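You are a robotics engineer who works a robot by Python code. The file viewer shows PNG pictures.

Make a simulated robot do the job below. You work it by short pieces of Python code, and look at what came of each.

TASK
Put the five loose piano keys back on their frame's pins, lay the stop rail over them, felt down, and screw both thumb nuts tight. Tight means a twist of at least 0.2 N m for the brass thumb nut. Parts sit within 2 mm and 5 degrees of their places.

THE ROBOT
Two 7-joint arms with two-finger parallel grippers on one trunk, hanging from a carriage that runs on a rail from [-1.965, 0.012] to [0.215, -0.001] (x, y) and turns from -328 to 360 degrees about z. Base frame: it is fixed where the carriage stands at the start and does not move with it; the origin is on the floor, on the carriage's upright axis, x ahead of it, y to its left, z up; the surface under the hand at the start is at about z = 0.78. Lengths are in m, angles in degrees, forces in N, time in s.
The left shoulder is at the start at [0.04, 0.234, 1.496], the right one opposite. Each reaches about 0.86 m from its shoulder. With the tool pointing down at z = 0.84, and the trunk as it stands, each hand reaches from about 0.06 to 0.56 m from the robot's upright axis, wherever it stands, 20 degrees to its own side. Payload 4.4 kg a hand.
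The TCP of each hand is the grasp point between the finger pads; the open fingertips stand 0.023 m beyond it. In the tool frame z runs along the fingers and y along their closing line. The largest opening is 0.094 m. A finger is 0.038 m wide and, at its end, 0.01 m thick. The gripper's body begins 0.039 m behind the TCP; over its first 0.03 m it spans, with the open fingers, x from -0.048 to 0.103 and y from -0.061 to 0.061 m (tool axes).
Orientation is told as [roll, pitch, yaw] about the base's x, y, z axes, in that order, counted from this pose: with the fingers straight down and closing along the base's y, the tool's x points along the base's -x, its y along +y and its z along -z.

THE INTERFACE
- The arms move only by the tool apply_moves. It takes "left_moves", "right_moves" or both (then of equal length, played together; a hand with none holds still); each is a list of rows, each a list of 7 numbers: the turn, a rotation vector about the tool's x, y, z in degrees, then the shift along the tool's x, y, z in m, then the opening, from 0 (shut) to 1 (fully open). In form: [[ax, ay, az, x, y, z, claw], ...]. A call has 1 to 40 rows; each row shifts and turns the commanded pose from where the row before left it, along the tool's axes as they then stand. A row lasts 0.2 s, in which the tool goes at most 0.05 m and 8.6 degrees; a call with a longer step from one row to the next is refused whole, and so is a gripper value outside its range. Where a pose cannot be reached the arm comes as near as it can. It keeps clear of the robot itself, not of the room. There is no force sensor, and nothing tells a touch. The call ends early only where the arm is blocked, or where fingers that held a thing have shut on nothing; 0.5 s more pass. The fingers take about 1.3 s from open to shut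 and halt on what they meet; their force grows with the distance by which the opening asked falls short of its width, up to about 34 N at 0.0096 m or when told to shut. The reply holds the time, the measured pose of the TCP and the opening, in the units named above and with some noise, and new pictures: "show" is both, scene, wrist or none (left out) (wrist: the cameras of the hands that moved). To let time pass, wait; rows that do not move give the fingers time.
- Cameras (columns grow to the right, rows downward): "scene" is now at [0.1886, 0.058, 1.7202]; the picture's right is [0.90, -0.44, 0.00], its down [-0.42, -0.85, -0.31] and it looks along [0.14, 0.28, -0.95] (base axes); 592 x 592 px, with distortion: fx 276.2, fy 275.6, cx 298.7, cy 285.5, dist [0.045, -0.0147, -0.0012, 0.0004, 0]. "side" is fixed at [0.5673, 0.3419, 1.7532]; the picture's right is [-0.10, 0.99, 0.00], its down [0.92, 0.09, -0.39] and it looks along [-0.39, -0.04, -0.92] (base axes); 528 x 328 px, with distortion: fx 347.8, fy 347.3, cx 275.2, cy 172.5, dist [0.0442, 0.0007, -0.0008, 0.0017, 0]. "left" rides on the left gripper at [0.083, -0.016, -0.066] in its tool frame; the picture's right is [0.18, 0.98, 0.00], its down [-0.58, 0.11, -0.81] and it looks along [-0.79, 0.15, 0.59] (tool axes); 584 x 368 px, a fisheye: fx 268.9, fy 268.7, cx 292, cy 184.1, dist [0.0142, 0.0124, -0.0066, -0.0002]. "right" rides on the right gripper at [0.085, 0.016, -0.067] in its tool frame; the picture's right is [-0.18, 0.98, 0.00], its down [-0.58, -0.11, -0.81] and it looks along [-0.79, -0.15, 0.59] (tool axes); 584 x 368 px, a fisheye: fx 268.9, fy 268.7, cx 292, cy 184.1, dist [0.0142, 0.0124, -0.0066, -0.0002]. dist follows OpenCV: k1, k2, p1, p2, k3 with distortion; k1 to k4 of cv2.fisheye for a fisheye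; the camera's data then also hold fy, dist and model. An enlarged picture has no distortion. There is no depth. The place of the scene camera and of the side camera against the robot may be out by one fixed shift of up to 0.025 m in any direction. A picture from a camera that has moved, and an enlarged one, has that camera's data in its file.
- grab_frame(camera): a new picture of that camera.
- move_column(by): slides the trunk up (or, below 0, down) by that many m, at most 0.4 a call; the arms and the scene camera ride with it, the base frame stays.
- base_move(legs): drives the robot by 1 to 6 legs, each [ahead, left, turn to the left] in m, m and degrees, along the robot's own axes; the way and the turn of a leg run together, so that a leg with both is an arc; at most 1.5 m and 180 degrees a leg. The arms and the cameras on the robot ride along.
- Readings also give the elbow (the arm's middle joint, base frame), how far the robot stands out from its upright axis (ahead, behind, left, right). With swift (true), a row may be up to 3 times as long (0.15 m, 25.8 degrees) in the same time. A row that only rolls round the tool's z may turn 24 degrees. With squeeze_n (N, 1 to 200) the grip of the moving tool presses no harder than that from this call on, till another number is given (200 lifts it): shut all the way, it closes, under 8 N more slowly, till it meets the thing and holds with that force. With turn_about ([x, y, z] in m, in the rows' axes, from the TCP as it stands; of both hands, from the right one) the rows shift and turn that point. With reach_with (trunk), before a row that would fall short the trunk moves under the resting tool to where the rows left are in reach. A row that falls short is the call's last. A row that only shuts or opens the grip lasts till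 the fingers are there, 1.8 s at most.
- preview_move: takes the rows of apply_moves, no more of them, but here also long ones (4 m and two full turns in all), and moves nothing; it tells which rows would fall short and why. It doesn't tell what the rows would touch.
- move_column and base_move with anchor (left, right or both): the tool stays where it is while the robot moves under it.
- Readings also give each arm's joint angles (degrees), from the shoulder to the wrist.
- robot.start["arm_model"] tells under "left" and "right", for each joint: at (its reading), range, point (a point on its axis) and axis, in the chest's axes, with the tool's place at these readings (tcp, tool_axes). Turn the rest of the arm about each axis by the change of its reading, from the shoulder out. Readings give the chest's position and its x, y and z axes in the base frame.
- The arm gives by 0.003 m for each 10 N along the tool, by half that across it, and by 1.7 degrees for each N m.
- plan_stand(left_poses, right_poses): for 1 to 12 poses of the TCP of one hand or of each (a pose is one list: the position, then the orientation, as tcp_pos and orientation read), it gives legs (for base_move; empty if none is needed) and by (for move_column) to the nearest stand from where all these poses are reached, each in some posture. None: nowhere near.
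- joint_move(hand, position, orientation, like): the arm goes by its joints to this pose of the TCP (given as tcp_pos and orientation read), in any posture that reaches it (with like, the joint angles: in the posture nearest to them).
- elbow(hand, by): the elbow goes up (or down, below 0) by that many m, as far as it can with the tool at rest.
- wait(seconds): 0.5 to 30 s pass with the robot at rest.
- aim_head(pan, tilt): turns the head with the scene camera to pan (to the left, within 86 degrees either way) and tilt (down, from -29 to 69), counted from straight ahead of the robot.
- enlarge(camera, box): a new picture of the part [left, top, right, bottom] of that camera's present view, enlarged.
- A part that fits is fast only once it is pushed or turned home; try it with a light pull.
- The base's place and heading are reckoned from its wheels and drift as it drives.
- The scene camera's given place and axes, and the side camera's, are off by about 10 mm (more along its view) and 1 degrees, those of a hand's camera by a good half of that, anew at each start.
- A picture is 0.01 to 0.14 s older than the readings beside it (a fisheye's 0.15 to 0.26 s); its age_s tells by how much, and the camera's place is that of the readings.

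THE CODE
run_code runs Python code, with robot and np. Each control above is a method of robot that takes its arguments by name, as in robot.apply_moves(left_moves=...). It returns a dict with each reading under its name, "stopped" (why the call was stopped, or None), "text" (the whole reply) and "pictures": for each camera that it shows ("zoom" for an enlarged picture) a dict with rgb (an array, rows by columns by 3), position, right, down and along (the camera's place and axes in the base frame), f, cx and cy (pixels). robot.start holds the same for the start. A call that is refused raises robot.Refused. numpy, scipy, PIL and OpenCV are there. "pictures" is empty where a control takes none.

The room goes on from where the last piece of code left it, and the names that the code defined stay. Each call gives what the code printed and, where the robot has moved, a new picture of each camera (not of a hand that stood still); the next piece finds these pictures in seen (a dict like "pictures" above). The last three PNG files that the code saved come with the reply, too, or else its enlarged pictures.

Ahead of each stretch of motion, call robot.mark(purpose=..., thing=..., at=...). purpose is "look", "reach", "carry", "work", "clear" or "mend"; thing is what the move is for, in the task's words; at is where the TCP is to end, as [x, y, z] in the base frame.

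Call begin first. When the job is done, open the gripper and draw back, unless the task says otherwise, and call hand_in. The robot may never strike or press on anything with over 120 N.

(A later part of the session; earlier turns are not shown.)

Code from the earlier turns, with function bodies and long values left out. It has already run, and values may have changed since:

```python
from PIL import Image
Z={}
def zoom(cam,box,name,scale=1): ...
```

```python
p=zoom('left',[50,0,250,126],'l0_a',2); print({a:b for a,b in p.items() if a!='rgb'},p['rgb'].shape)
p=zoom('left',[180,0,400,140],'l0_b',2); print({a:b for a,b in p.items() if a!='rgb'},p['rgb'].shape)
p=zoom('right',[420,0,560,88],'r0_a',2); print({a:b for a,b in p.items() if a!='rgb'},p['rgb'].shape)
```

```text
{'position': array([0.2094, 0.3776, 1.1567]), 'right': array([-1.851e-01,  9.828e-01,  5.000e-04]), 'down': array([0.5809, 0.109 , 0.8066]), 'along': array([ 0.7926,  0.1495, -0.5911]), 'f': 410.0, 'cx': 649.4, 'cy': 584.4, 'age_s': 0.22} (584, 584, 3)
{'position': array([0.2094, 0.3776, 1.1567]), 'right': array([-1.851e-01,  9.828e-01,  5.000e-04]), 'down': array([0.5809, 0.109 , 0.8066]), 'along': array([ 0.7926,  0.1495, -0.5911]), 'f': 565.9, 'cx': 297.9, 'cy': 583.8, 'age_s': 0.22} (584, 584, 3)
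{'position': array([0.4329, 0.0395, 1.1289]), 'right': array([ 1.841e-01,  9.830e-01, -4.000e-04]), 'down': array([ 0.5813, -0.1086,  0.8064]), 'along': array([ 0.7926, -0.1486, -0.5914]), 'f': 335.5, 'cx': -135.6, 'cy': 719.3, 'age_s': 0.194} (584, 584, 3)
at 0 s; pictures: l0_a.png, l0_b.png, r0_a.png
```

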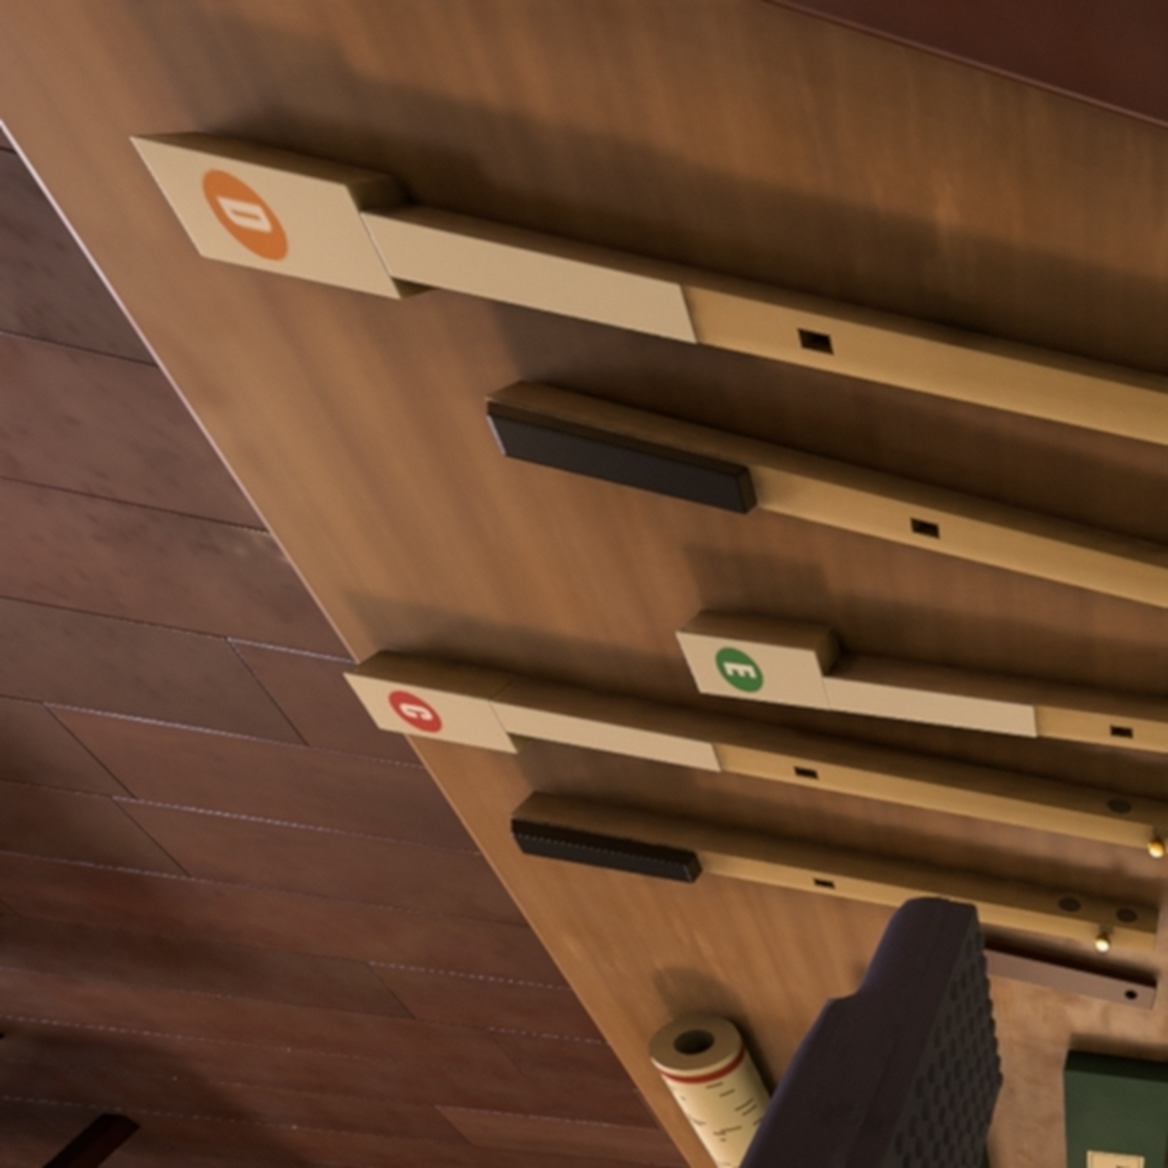

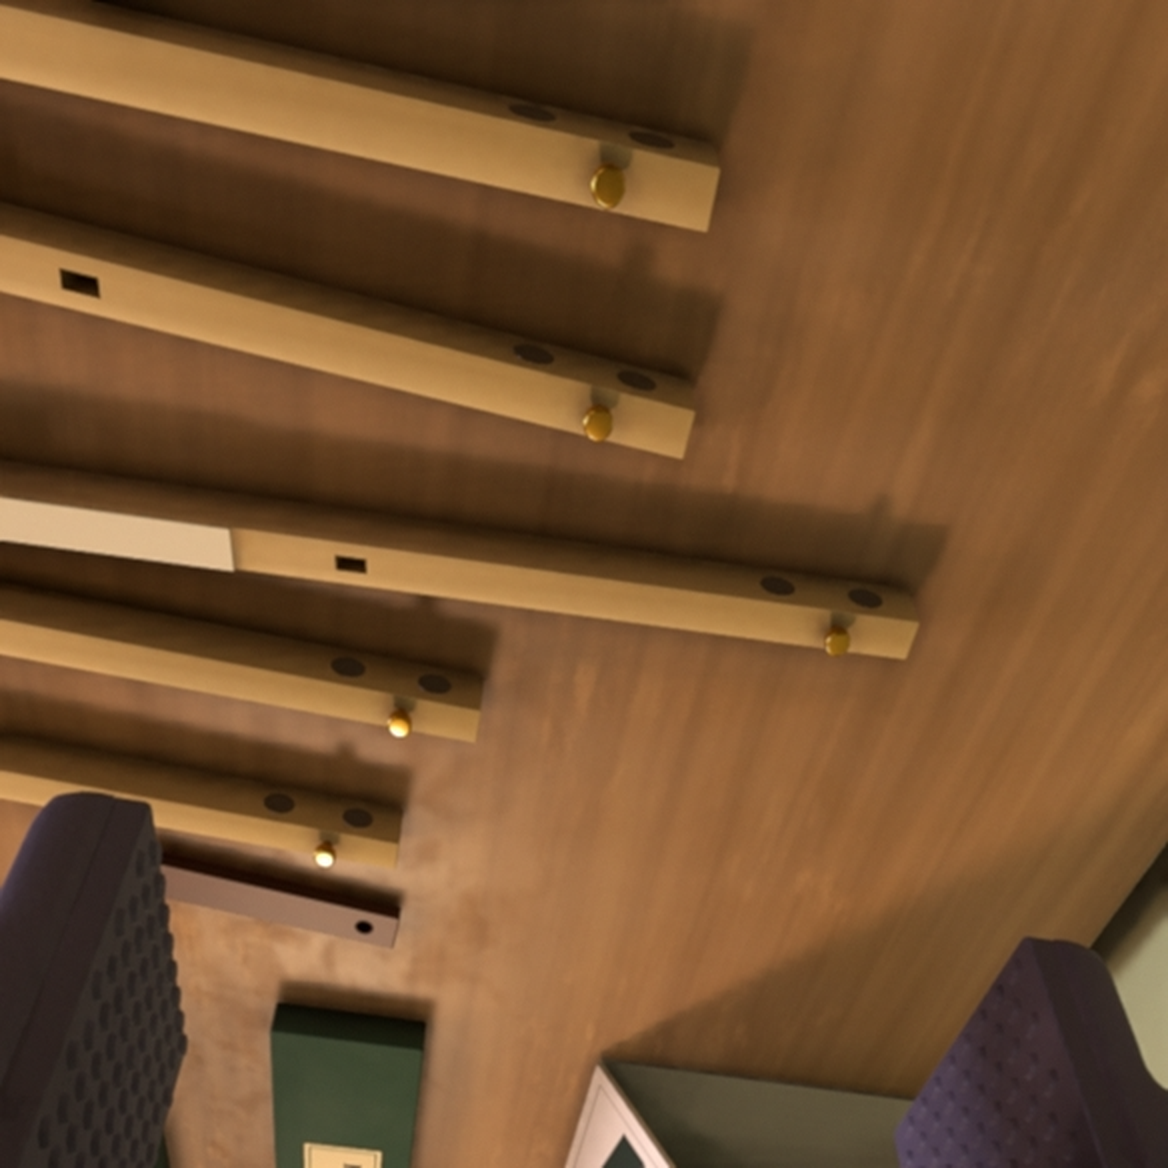

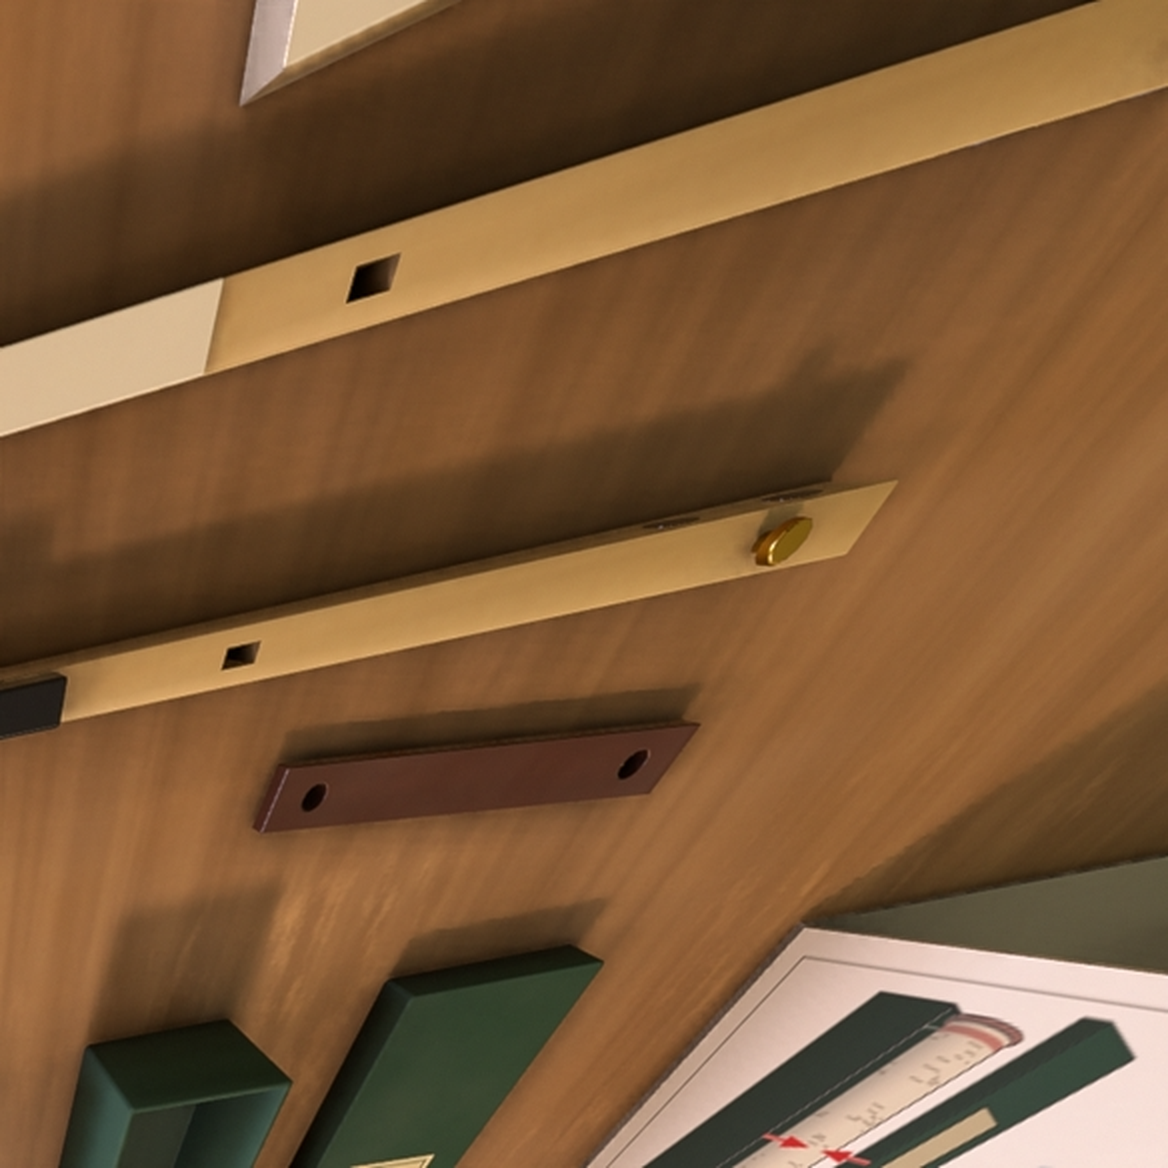

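```python
from scipy.spatial.transform import Rotation as Rot
from scipy.optimize import least_squares
np.set_printoptions(precision=4,suppress=True,linewidth=150)
OBS={
's_keysF':('scene',2,dict(Ds=(112,373),B1s=(207,229),Cs=(639,271),B2s=(830,203),Dl=(376,857),El=(536,375),Cl=(921,746),R1=(870,17),
   Dh1=(282,771),Dh2=(354,733),Dh3=(447,902),Dh4=(373,941),br1=(203,977))),
's_keysB':('scene',2,dict(Ds=(383,1025),B1s=(479,880),Es=(546,587),Cs=(909,922),B2s=(1100,853),Dc=(132,560),B1c=(276,467),Cc=(662,458),B2c=(883,441),R2=(995,360),R1=(1140,668),El=(807,1025),
   Dt1=(77,506),Dt2=(114,489),B1t1=(222,413),B1t2=(260,396),Ct1=(603,403),Ct2=(639,388),B2t1=(821,386),B2t2=(858,371))),
's_rail':('scene',2,dict(R2=(420,304),R1=(660,817),B2c=(233,439),B2s=(593,1125),B2t1=(131,347),B2t2=(191,323))),
's_frame':('scene',2,dict(Ds=(911,87),br1=(1013,760),br2=(360,1100),P1=(238,560),P2=(670,348),
   bC=(333,443),bD=(440,391),bE=(546,339),b1=(356,351),b2=(462,298),tC=(314,427),tD=(424,374),tE=(534,320),t1=(339,330),t2=(448,276),
   fC=(609,1004),fD=(700,956),fE=(790,909),f1=(551,776),f2=(658,720),
   F1=(404,775),F2=(749,598),F3=(908,935),F4=(556,1120),G1=(221,369),G2=(562,203),G3=(633,350),G4=(288,520))),
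's_back':('scene',2,dict(N1=(175,306),N2=(443,343),br3=(890,760),Dc=(1022,622),Dt1=(961,562),Dt2=(1002,542))),
'd_frame':('side',2,dict(br1=(169,619),br2=(282,68),P1=(624,59),P2=(564,426),
   bC=(712,238),bD=(699,328),bE=(685,423),b1=(770,289),b2=(757,382),tC=(706,189),tD=(691,282),tE=(677,378),t1=(765,242),t2=(753,336),
   fC=(199,220),fD=(183,295),fE=(167,371),f1=(379,268),f2=(362,359),
   F1=(460,180),F2=(409,474),F3=(91,443),F4=(153,152),G1=(828,196),G2=(790,491),G3=(635,480),G4=(680,182))),
'd_k1':('side',2.5,dict(Ds=(979,315),B1s=(1074,528),Dl=(265,261),br1=(303,46),Dh1=(422,222),Dh2=(408,323),Dh3=(168,304),Dh4=(185,205))),
'd_k2':('side',2.5,dict(El=(903,158),Cl=(183,305),Cs=(940,374),B2s=(857,680))),
'd_rail':('side',2.5,dict(B2s=(65,260),B2c=(773,360),Cc=(933,44),R1=(274,531),R2=(823,658),B2t1=(917,350),B2t2=(909,420),Ct1=(1071,34),Ct2=(1065,101))),
'd_k3':('side',2.5,dict(Ds=(188,315),B1s=(284,529),Dc=(934,357),B1c=(954,600),br3=(892,185),Dt1=(1060,352),Dt2=(1057,410),B1t1=(1084,598),B1t2=(1079,658))),
'd_k4':('side',2.5,dict(Es=(268,323),Ec=(1056,349),B1c=(625,74),Cc=(340,567))),
'd_nuts':('side',2.5,dict(N1=(829,305),N2=(608,570))),
'l0_a':('left',2,dict(Dl=(245,215),El=(739,669),Cl=(414,711),Ds=(816,341),B1s=(925,528),Es=(1121,731),Cs=(806,772),B2s=(824,883),R2=(1131,994),Dh4=(132,137),Dh1=(346,183),Dh2=(402,298),Dh3=(201,255))),
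'l0_b':('left',2,dict(B1s=(80,283),Es=(351,564),Dc=(607,187),B1c=(597,424),Ec=(837,643),Cc=(399,725),B2c=(324,856),R2=(364,927),Dt1=(720,168),Dt2=(707,232),B1t1=(695,411),B1t2=(683,459),Ct1=(480,711),Ct2=(475,742))),
'r0_a':('right',2,dict(Cs=(373,278),B2s=(241,656),B2c=(787,540),R1=(314,797),R2=(634,764),B2t1=(897,481),B2t2=(848,553))),
}
def camR(p):
    M=np.array([p['right'],p['down'],p['along']]).T
    U,S,Vt=np.linalg.svd(M); return U@Vt
names=sorted({k for v in OBS.values() for k in v[2]})
cams=['scene','side','left','right']
def proj0(p,X,d):
    R=Rot.from_rotvec(d[3:]).as_matrix()@camR(p); c=p['position']+d[:3]
    q=(np.asarray(X)-c)@R
    return np.stack([p['f']*q[...,0]/q[...,2]+p['cx'],p['f']*q[...,1]/q[...,2]+p['cy']],-1)
def ray0(p,uv,d=np.zeros(6)):
    R=Rot.from_rotvec(d[3:]).as_matrix()@camR(p); c=p['position']+d[:3]
    return c,R@np.array([(uv[0]-p['cx'])/p['f'],(uv[1]-p['cy'])/p['f'],1])
def onz(c,v,z): return c+v*(z-c[2])/v[2]
X0={}
for n,(c,s,o) in OBS.items():
    for k,uv in o.items():
        X0.setdefault(k,onz(*ray0(Z[n],np.array(uv)/s),0.8))
def res(x,verbose=False):
    D=x[:24].reshape(4,6); X=dict(zip(names,x[24:].reshape(-1,3))); r=[]
    for n,(c,s,o) in OBS.items():
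        ks=list(o); e=proj0(Z[n],np.array([X[k] for k in ks]),D[cams.index(c)])-np.array([o[k] for k in ks])/s
        if verbose: print(n,np.abs(e).max().round(2),ks[np.abs(e).max(1).argmax()])
        r+=list(e.ravel()/0.4)
    for i in range(4):
        r+=list(D[i,:3]/(0.012 if i<2 else 0.004))+list(D[i,3:]/np.radians(0.8 if i<2 else 0.4))
    zs=np.array([X[k][2] for k in ['Ds','B1s','Es','Cs','B2s','Dt1','Dt2','B1t1','B1t2','Ct1','Ct2','B2t1','B2t2']])
    r+=list((zs-zs.mean())/0.0002)
    for g in (['br1','br2','br3'],['Dl','El','Cl'],['N1','N2'],['R1','R2'],['F1','F2','F3','F4'],['G1','G2','G3','G4'],['P1','P2']):
        zs=np.array([X[k][2] for k in g]); r+=list((zs-zs.mean())/0.0002)
    return np.array(r)
sol=least_squares(res,np.r_[np.zeros(24),np.array([X0[k] for k in names]).ravel()],x_scale=0.01)
res(sol.x,True)
D0=sol.x[:24].reshape(4,6); X=dict(zip(names,sol.x[24:].reshape(-1,3)))
print(D0[:,:3],np.degrees(D0[:,3:]))
for k in names: print(k,X[k])
```

```text
s_keysF 1.04 Dh4
s_keysB 0.53 Ct1
s_rail 0.62 B2c
s_frame 1.52 G2
s_back 0.43 Dc
d_frame 1.37 G2
d_k1 0.65 Dh4
d_k2 0.36 El
d_rail 0.77 B2t1
d_k3 0.43 br3
d_k4 0.49 B1c
d_nuts 0.18 N1
l0_a 0.56 Dh4
l0_b 0.34 Dc
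r0_a 0.63 B2t2
[[ 0.0049 -0.0103 -0.0091]
 [ 0.0045  0.0012 -0.0216]
 [-0.0069  0.0004  0.0075]
 [ 0.0058  0.0007 -0.0041]] [[ 0.1249 -0.5574 -0.8748]
 [ 0.0772 -0.2176 -0.1041]
 [ 0.498   0.0137  0.4366]
 [ 0.0868  0.2274 -0.6063]]
B1c [0.3323 0.4072 0.8097]
B1s [0.3286 0.2684 0.8012]
B1t1 [0.3268 0.4343 0.8011]
B1t2 [0.3395 0.4341 0.8011]
B2c [0.4983 0.3326 0.8092]
B2s [0.4928 0.1938 0.8012]
B2t1 [0.4935 0.3596 0.801 ]
B2t2 [0.5058 0.3592 0.8012]
Cc [0.4364 0.3578 0.8094]
Cl [0.4349 0.0487 0.8027]
Cs [0.4332 0.201  0.8011]
Ct1 [0.431  0.3848 0.8012]
Ct2 [0.4436 0.3844 0.801 ]
Dc [0.281  0.3996 0.8107]
Dh1 [0.2759 0.1223 0.8017]
Dh2 [0.2984 0.1228 0.8014]
Dh3 [0.2994 0.0716 0.8022]
Dh4 [0.2773 0.0715 0.8018]
Dl [0.288  0.0906 0.8026]
Ds [0.2847 0.2428 0.8012]
Dt1 [0.2745 0.4266 0.8011]
Dt2 [0.2871 0.4267 0.8011]
Ec [0.3798 0.4961 0.8097]
El [0.3917 0.1874 0.8027]
Es [0.3883 0.3395 0.8011]
F1 [0.1001 0.1474 0.804 ]
F2 [0.1916 0.1472 0.8041]
F3 [0.191  0.0594 0.8042]
F4 [0.0998 0.06   0.8042]
G1 [0.1012 0.2534 0.817 ]
G2 [0.1921 0.2531 0.8172]
G3 [0.1926 0.2116 0.8172]
G4 [0.1011 0.2122 0.8171]
N1 [0.1127 0.599  0.793 ]
N2 [0.1749 0.5548 0.7929]
P1 [0.0927 0.1997 0.8689]
P2 [0.2006 0.1988 0.8688]
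R1 [0.5373 0.2399 0.7891]
R2 [0.5497 0.3471 0.7892]
b1 [0.1325 0.2415 0.8192]
b2 [0.161  0.2415 0.8196]
bC [0.1185 0.2236 0.8193]
bD [0.1466 0.2234 0.8196]
bE [0.175  0.2233 0.8189]
br1 [0.2325 0.0846 0.7838]
br2 [0.0581 0.0859 0.7838]
br3 [0.2346 0.3899 0.7839]
f1 [0.1316 0.1304 0.8079]
f2 [0.16   0.1304 0.8083]
fC [0.122  0.0776 0.8082]
fD [0.1456 0.0775 0.8084]
fE [0.169  0.0773 0.8083]
t1 [0.1329 0.2416 0.8484]
t2 [0.1611 0.2417 0.8486]
tC [0.1183 0.2237 0.8477]
tD [0.1464 0.2232 0.8477]
tE [0.1749 0.2231 0.8476]
at 0 s; pictures: none, as the robot has not moved
```

```python
for i in range(4):
    r=robot.grab_frame(camera='left'); p=r['pictures']['left']; print(r['text'],list(r.keys()),p['position'],p['along'])
for i in range(2):
    r=robot.grab_frame(camera='scene'); p=r['pictures']['scene']; print(p['position'],p['along'])
poses=[[0.4335,0.245,0.812,0,0,89],[0.284,0.287,0.812,0,0,91],[0.386,0.384,0.812,0,0,93],[0.494,0.235,0.812,0,0,88],[0.1185,0.268,0.85,0,0,90],[0.5435,0.2935,0.803,0,0,83],[0.1466,0.199,0.87,0,0,0],[0.1127,0.599,0.805,0,0,90],[0.0927,0.1997,0.88,0,0,90]]
print(robot.plan_stand(left_poses=poses)['text'])
for q in poses: print(q,robot.plan_stand(left_poses=[q])['text'])
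```

```text
taken ['stopped', 'text', 'taken', 'pictures'] [0.2094 0.3776 1.1567] [ 0.7926  0.1495 -0.5911]
taken ['stopped', 'text', 'taken', 'pictures'] [0.2094 0.3776 1.1567] [ 0.7926  0.1495 -0.5911]
taken ['stopped', 'text', 'taken', 'pictures'] [0.2094 0.3776 1.1567] [ 0.7926  0.1495 -0.5911]
taken ['stopped', 'text', 'taken', 'pictures'] [0.2094 0.3776 1.1567] [ 0.7926  0.1495 -0.5911]
[0.1886 0.058  1.7202] [ 0.1392  0.2822 -0.9492]
[0.1886 0.058  1.7202] [ 0.1392  0.2822 -0.9492]
legs: [[0.15, -0.0009, 0.0]]
by: -0.1
[0.4335, 0.245, 0.812, 0, 0, 89] legs: []
by: -0.2
[0.284, 0.287, 0.812, 0, 0, 91] legs: []
by: -0.1
[0.386, 0.384, 0.812, 0, 0, 93] legs: []
by: -0.1
[0.494, 0.235, 0.812, 0, 0, 88] legs: []
by: -0.2
[0.1185, 0.268, 0.85, 0, 0, 90] legs: []
by: 0.0
[0.5435, 0.2935, 0.803, 0, 0, 83] legs: []
by: -0.3
[0.1466, 0.199, 0.87, 0, 0, 0] legs: []
by: 0.0
[0.1127, 0.599, 0.805, 0, 0, 90] legs: []
by: -0.1
[0.0927, 0.1997, 0.88, 0, 0, 90] legs: []
by: 0.0
at 0 s; pictures: scene, side
```

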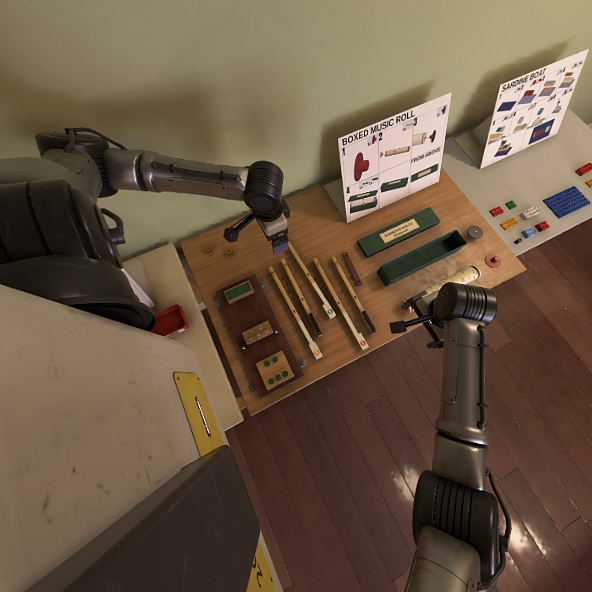

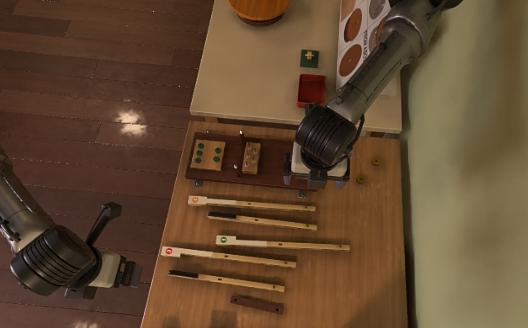

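```python
p=zoom('left',[100,90,260,250],'l0_f1',2)
p=zoom('left',[320,110,480,270],'l0_f2',2)
p=zoom('side',[70,245,160,301],'d_rf',2.5)
```

```text
at 0 s; pictures: l0_f1.png, l0_f2.png, d_rf.png
```

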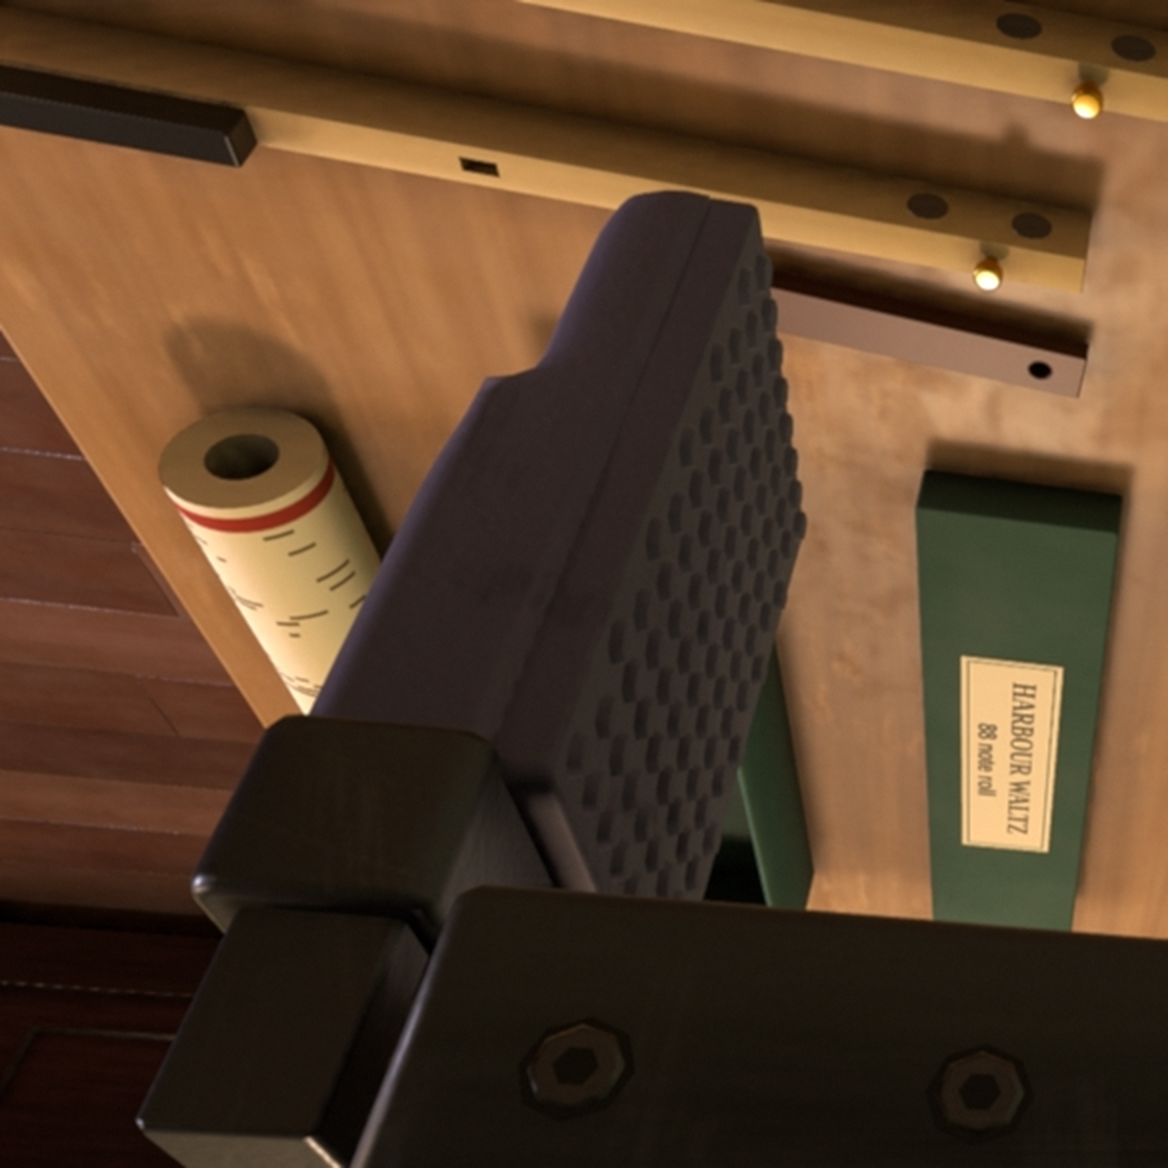

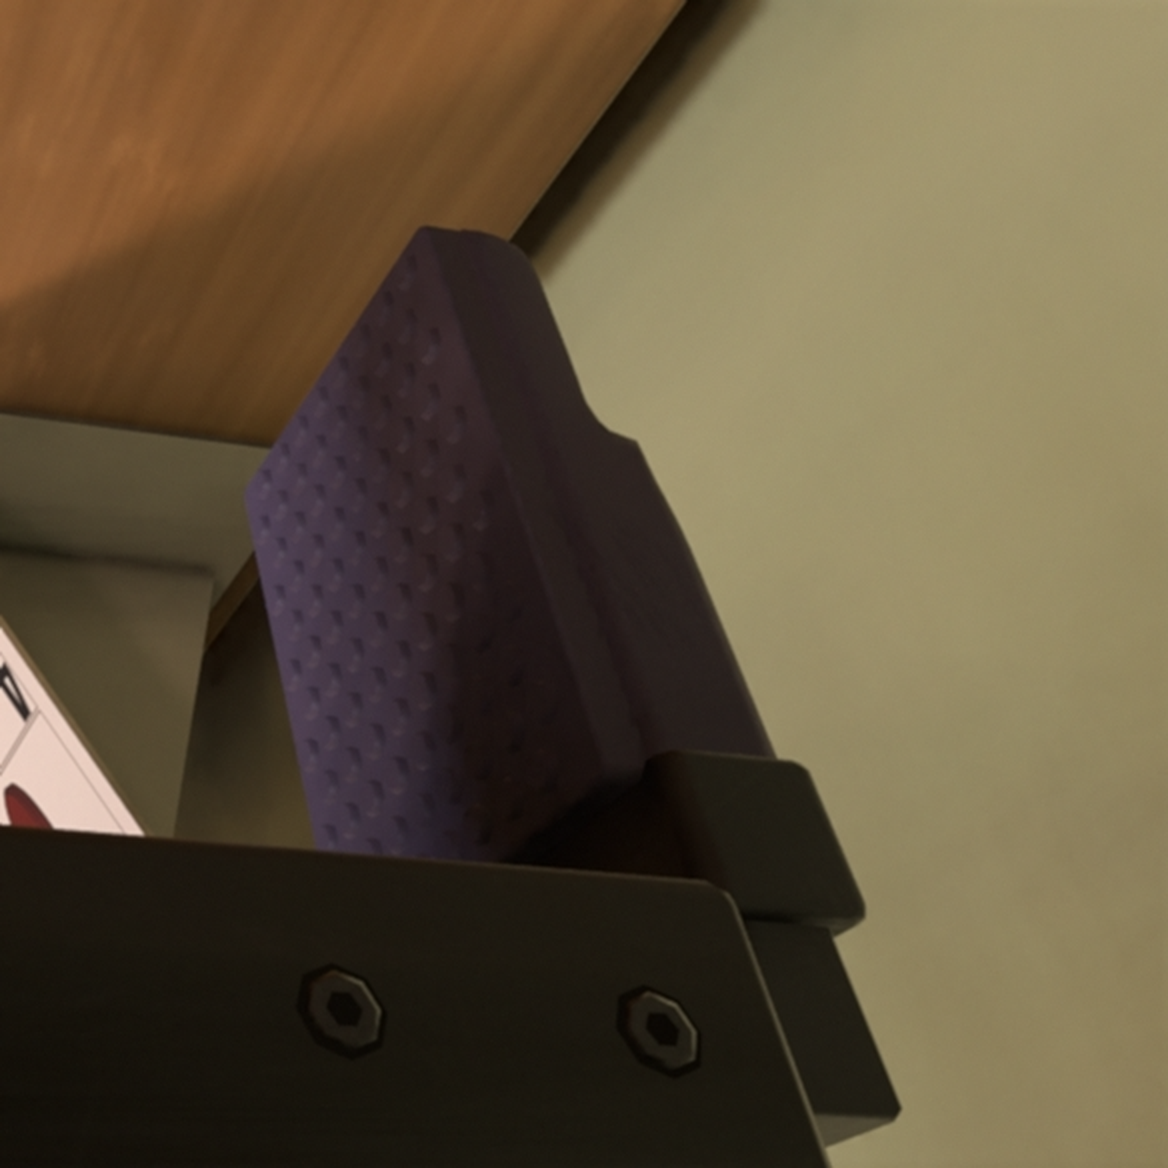

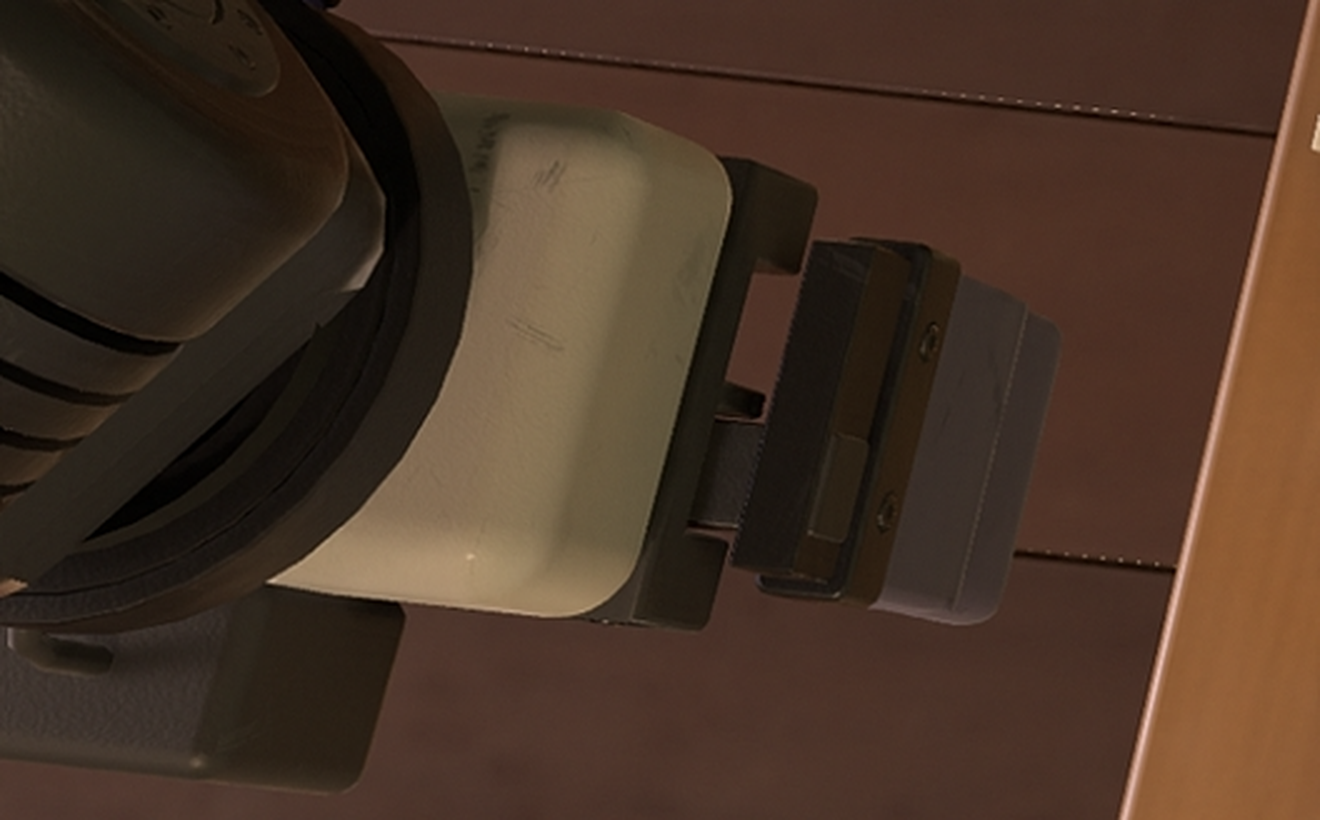

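```python
p=zoom('side',[274,145,362,200],'d_lf',2.5)
p=zoom('scene',[245,200,305,260],'s_lf',2)
```

```text
at 0 s; pictures: d_lf.png, s_lf.png
```

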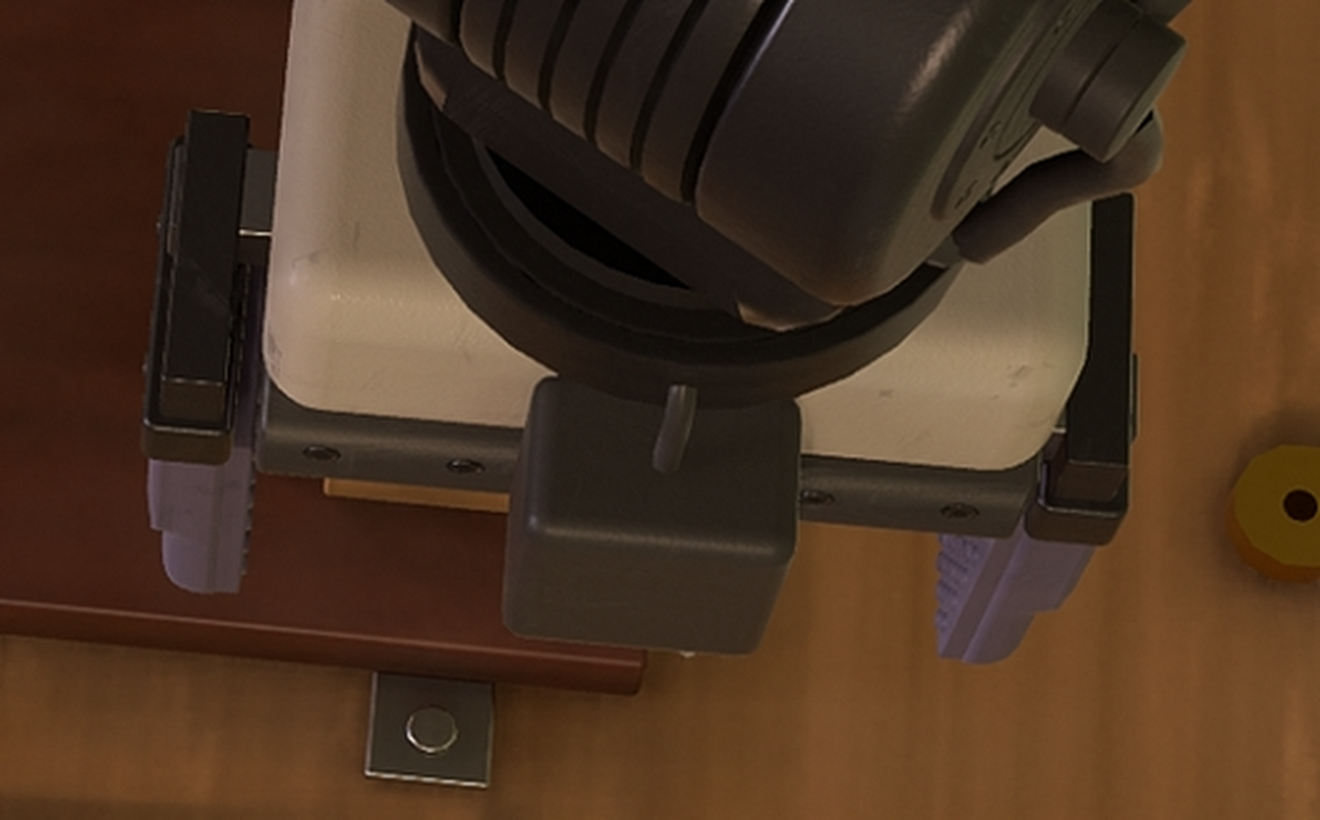

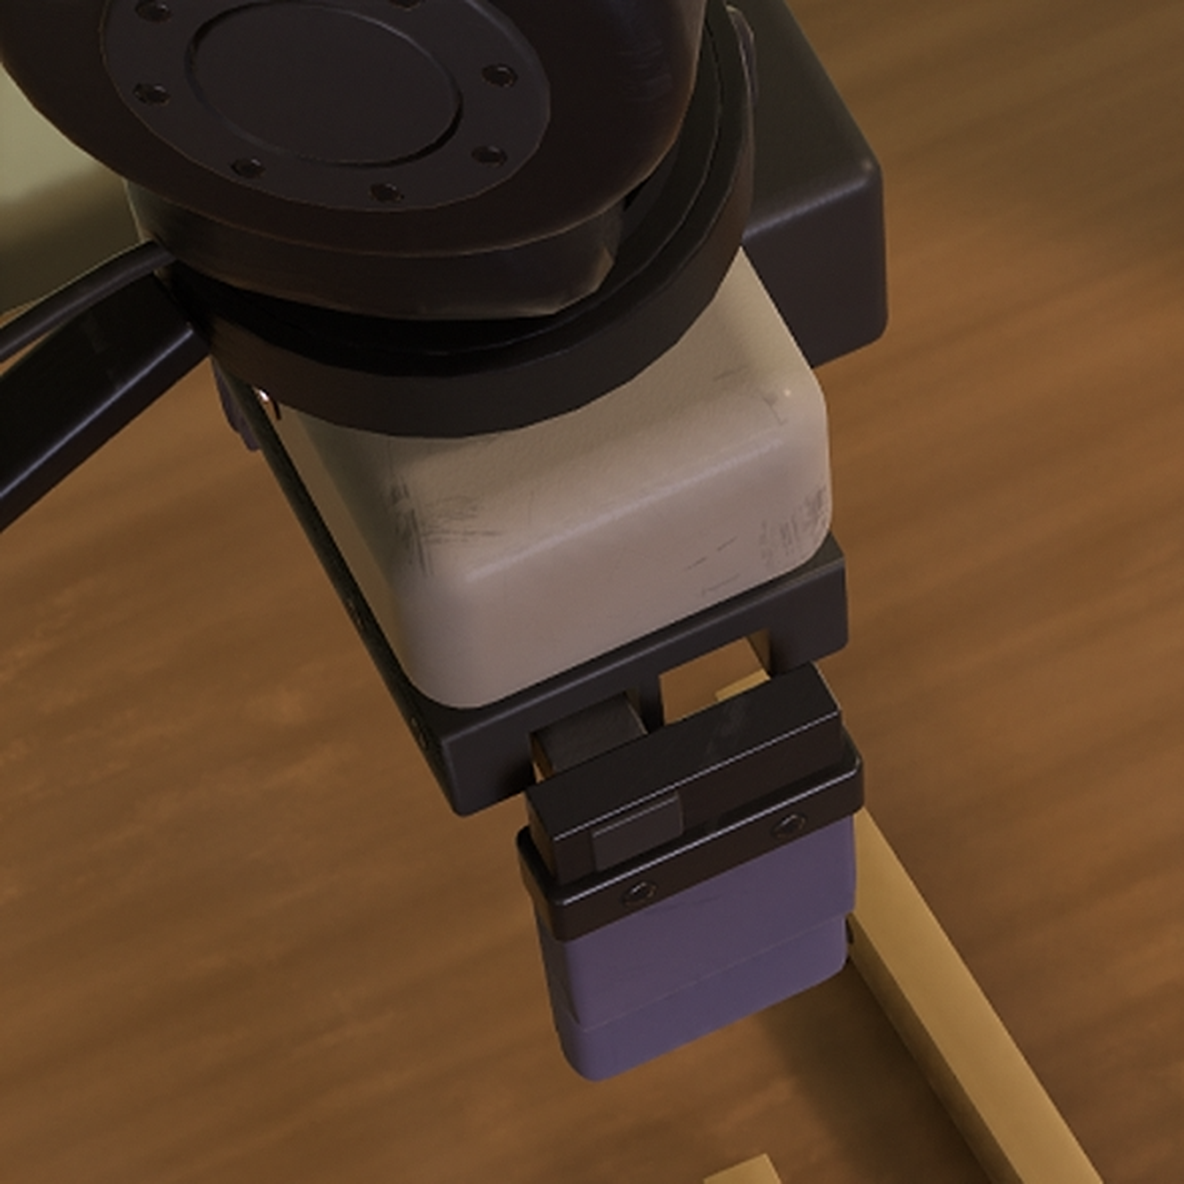

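```python
SC={n:v[1] for n,v in OBS.items()}; CM={n:v[0] for n,v in OBS.items()}
SC.update(d_lf=2.5,s_lf=2,l0_f1=2,l0_f2=2,d_rf=2.5); CM.update(d_lf='side',s_lf='scene',l0_f1='left',l0_f2='left',d_rf='side')
def ry(n,uv): return ray0(Z[n],np.array(uv)/SC[n],D0[cams.index(CM[n])])
def atz(n,uv,z): return onz(*ry(n,uv),z)
def height(n,uv,xy):
    c,v=ry(n,uv); t=(np.array(xy[:2])-c[:2])@v[:2]/(v[:2]@v[:2]); return c+t*v
def tri(*obs):
    A=np.zeros((3,3));b=np.zeros(3)
    for n,uv in obs:
        c,v=ry(n,uv); v=v/np.linalg.norm(v); P=np.eye(3)-np.outer(v,v); A+=P;b+=P@c
    return np.linalg.solve(A,b)
print('slot',[atz('s_rail',u,0.8012) for u in [(569,1104),(591,1096),(617,1146),(595,1154)]])
print('rail',[atz('s_rail',u,0.7892) for u in [(346,259),(432,227),(736,869),(646,903)]])
print('table: C tail bottom',height('l0_b',(483,678),X['Ct1']),height('l0_b',(695,381),X['B1t1']),height('s_rail',(117,395),X['B2t1']))
print('front pin top',height('d_frame',(154,345),X['fE']),height('d_frame',(354,333),X['f2']))
print('post shoulder',height('d_frame',(572,457),X['P2']),height('d_frame',(631,96),X['P1']),'base',height('d_frame',(592,533),X['P2']))
print('nut',[atz('d_nuts',u,0.793) for u in [(543,570),(674,572),(591,570),(625,570)]])
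print('nut bottom',height('s_back',(447,401),atz('s_back',(445,386),0.793)))
print('stud',[atz('d_frame',u,0.862) for u in [(553,440),(580,440)]],'pin',[atz('d_frame',u,0.835) for u in [(673,400),(688,400)]])
print('rail hole',[atz('d_rail',u,0.7892) for u in [(801,658),(845,658)]])
print('black top',tri(('s_keysF',(918,372)),('d_k2',(569,603))),tri(('s_keysF',(950,360)),('d_k2',(559,660))),tri(('s_keysF',(1048,603)),('d_k2',(199,550))),tri(('s_keysF',(1078,590)),('d_k2',(185,606))))
print('back felt',[atz('s_back',u,0.814) for u in [(398,886),(696,747),(746,853),(446,992)]])
print('table back edge',atz('d_nuts',(1190,570),0.779))
print('fingertips in side',atz('d_lf',(240,592),1.0672),atz('d_lf',(941,658),1.0672))
print('fingertip in scene',atz('s_lf',(590,1082),1.069),atz('s_lf',(845,968),1.069))
for n,u in (('l0_f1',(756,207)),('l0_f1',(803,522)),('l0_f2',(424,227)),('l0_f2',(246,495))):
    print(onz(*ray0(Z[n],np.array(u)/2),1.0672))
```

```text
slot [array([0.491 , 0.199 , 0.8012]), array([0.4952, 0.1985, 0.8012]), array([0.4946, 0.1887, 0.8012]), array([0.4904, 0.1892, 0.8012])]
rail [array([0.5421, 0.3613, 0.7892]), array([0.5597, 0.3597, 0.7892]), array([0.5442, 0.2252, 0.7892]), array([0.5265, 0.227 , 0.7892])]
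table: C tail bottom [0.431  0.3849 0.7803] [0.3263 0.4356 0.7807] [0.4935 0.3597 0.7798]
front pin top [0.169  0.0773 0.8252] [0.1598 0.1307 0.8247]
post shoulder [0.2005 0.1989 0.8486] [0.0926 0.1998 0.8489] base [0.2005 0.199  0.7961]
nut [array([0.1763, 0.542 , 0.793 ]), array([0.1741, 0.5678, 0.793 ]), array([0.1753, 0.5514, 0.793 ]), array([0.1747, 0.5581, 0.793 ])]
nut bottom [0.1689 0.5422 0.7848]
stud [array([0.2019, 0.1956, 0.862 ]), array([0.2012, 0.2025, 0.862 ])] pin [array([0.1757, 0.2212, 0.835 ]), array([0.1753, 0.2252, 0.835 ])]
rail hole [array([0.55  , 0.3429, 0.7892]), array([0.5492, 0.3512, 0.7892])]
black top [0.4853 0.1381 0.8133] [0.4959 0.1374 0.8108] [0.4827 0.066  0.8156] [0.4929 0.0651 0.8133]
back felt [array([0.1057, 0.4052, 0.814 ]), array([0.1895, 0.4053, 0.814 ]), array([0.1892, 0.3727, 0.814 ]), array([0.1058, 0.3733, 0.814 ])]
table back edge [0.1575 0.6744 0.779 ]
fingertips in side [0.318  0.3484 1.0672] [0.3182 0.4442 1.0672]
fingertip in scene [0.2806 0.3394 1.069 ] [0.3171 0.3391 1.069 ]
[0.2808 0.3489 1.0672]
[0.3139 0.3488 1.0672]
[0.281  0.4371 1.0672]
[0.3153 0.4368 1.0672]
at 0 s; pictures: none, as the robot has not moved
```

```python
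R00=np.diag([-1.,1,-1])
def Rof(o): return Rot.from_euler('xyz',o,degrees=True).as_matrix()@R00
def oof(R): return Rot.from_matrix(R@R00.T).as_euler('xyz',degrees=True)
def rows_from(p0,R0,poses,grips):
    rows=[]
    for (p,R),g in zip(poses,grips):
        rv=Rot.from_matrix(R0.T@R).as_rotvec(degrees=True); d=R0.T@(p-p0)
        rows.append([float(a) for a in (*rv,*d,g)]); p0,R0=p,R
    return rows
p0=np.array([0.2937,0.395,1.0903]);Rs=Rof([0,0,0])
for dz in (0.10,0.14):
    seq=[[0.434,0.249,0.86,89],[0.434,0.249,0.812,89],[0.1185,0.272,0.915,90],[0.1185,0.272,0.85,90],[0.494,0.235,0.812,88],[0.5435,0.2935,0.803,83],[0.1466,0.199,0.9,0],[0.1127,0.599,0.805,90],[0.0927,0.1997,0.9,90],[0.0927,0.1997,0.88,-60],[0.0927,0.1997,0.88,-200]]
    P=[(np.array(s[:3])+[0,0,dz],Rof([0,0,s[3]])) for s in seq]
    r=robot.preview_move(left_moves=rows_from(p0,Rs,P,[1]*len(P))); print(dz,r['text'])
```

```text
0.1 every row is in reach
0.14 every row is in reach
at 0 s; pictures: scene, side
```

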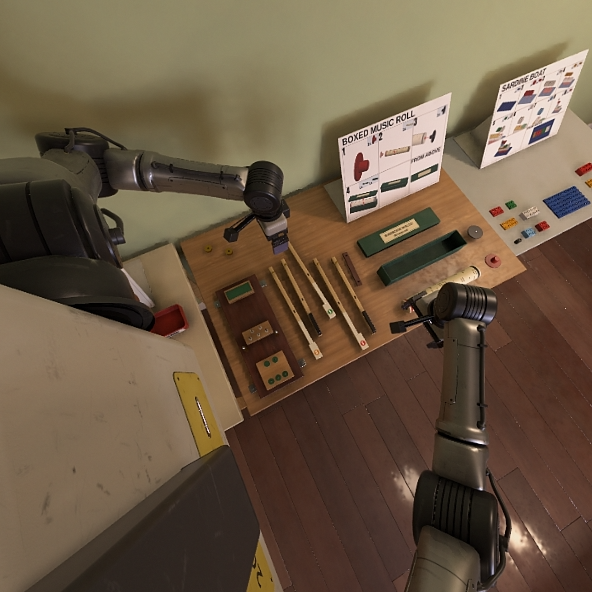

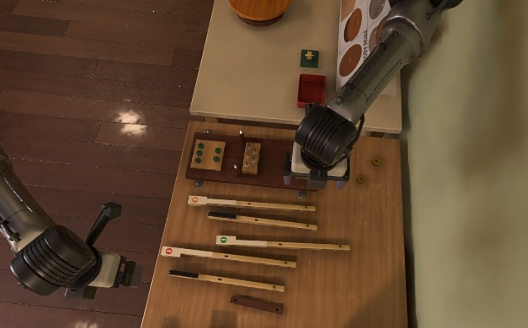

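```python
LOG=[]
robot.mark(purpose='reach',thing='piano key C',at=[0.430,0.249,0.812])
r=robot.move_column(by=-0.12,anchor='right'); print(r['text']); LOG.append(r)
for c in ('left','scene','right'):
    p=robot.grab_frame(camera=c)['pictures'][c]; print(c,p['position'],p['right'],p['down'],p['along'])
```

```text
time_s: 2.3
left_tcp_pos: [0.294, 0.3957, 0.97]
left_orientation: [-0.1, 0.0, 0.0]
left_finger_gap: 0.0941
left_joint angles: [-17.5, 58.2, -8.6, 123.9, 49.3, -86.2, 32.8]
left_elbow: [0.0087, 0.5484, 1.1748]
right_tcp_pos: [0.5172, 0.0232, 1.0617]
right_orientation: [0.0, 0.0, 0.0]
right_finger_gap: 0.0941
right_joint angles: [47.6, 3.2, -53.5, 84.0, 40.8, -109.7, 57.3]
right_elbow: [0.333, -0.2311, 1.1401]
trunk travel left (down, up): [-0.513, 0.257]
robot x, y, heading: [-0.0032, -0.0025, 0.0]
stands out: [0.57, 0.094, 0.635, 0.308]
chest position: [-0.0006, -0.0003, 1.3753]
chest axes: [[1.0, 0.0, 0.0], [0.0, 1.0, 0.0], [0.0, 0.0, 1.0]]
head pan, tilt: [63.7, 71.7]
left [0.2109 0.3793 1.0377] [-0.1852  0.9827  0.    ] [0.5824 0.1097 0.8054] [ 0.7915  0.1492 -0.5927]
scene [0.1886 0.058  1.6001] [ 0.8968 -0.4424  0.    ] [-0.4199 -0.8513 -0.3146] [ 0.1392  0.2822 -0.9492]
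right [0.4327 0.0391 1.1294] [ 0.1838  0.983  -0.0003] [ 0.5812 -0.1085  0.8065] [ 0.7927 -0.1483 -0.5913]
at 2 s; pictures: scene, left, side
```

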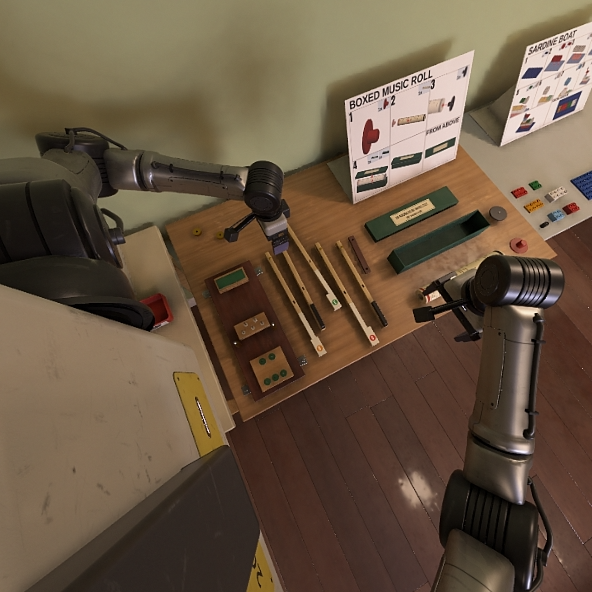

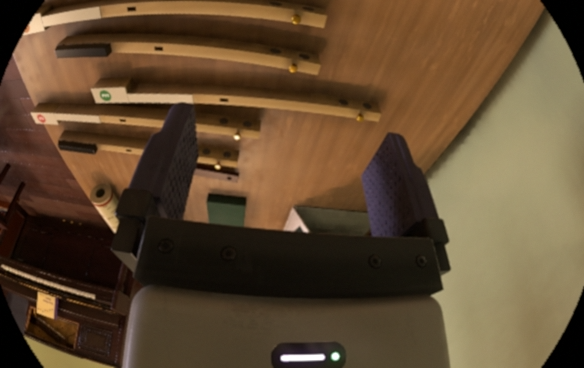

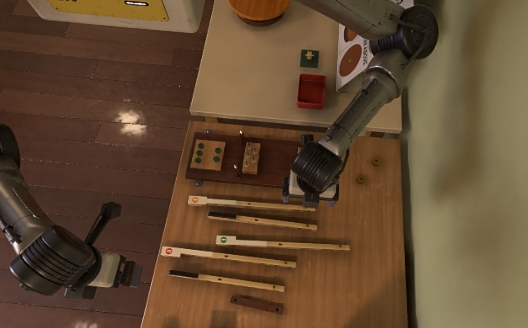

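```python
ST={n:0 for n in Z}
station=1
def zoom(cam,box,name,scale=2,save=True):
    r=robot.enlarge(camera=cam,box=[int(round(b)) for b in box])
    p=r['pictures']['zoom']; Z[name]=p; SC[name]=scale; CM[name]=cam; ST[name]=station
    if save:
        im=Image.fromarray(p['rgb'])
        im.resize((int(im.width*scale),int(im.height*scale)),Image.LANCZOS).save(name+'.png')
    return p
zoom('left',[50,0,250,150],'l1_a')
zoom('left',[200,0,400,180],'l1_b')
zoom('side',[268,128,356,212],'d1_lf',2.5)
```

```text
at 2 s; pictures: l1_a.png, l1_b.png, d1_lf.png
```

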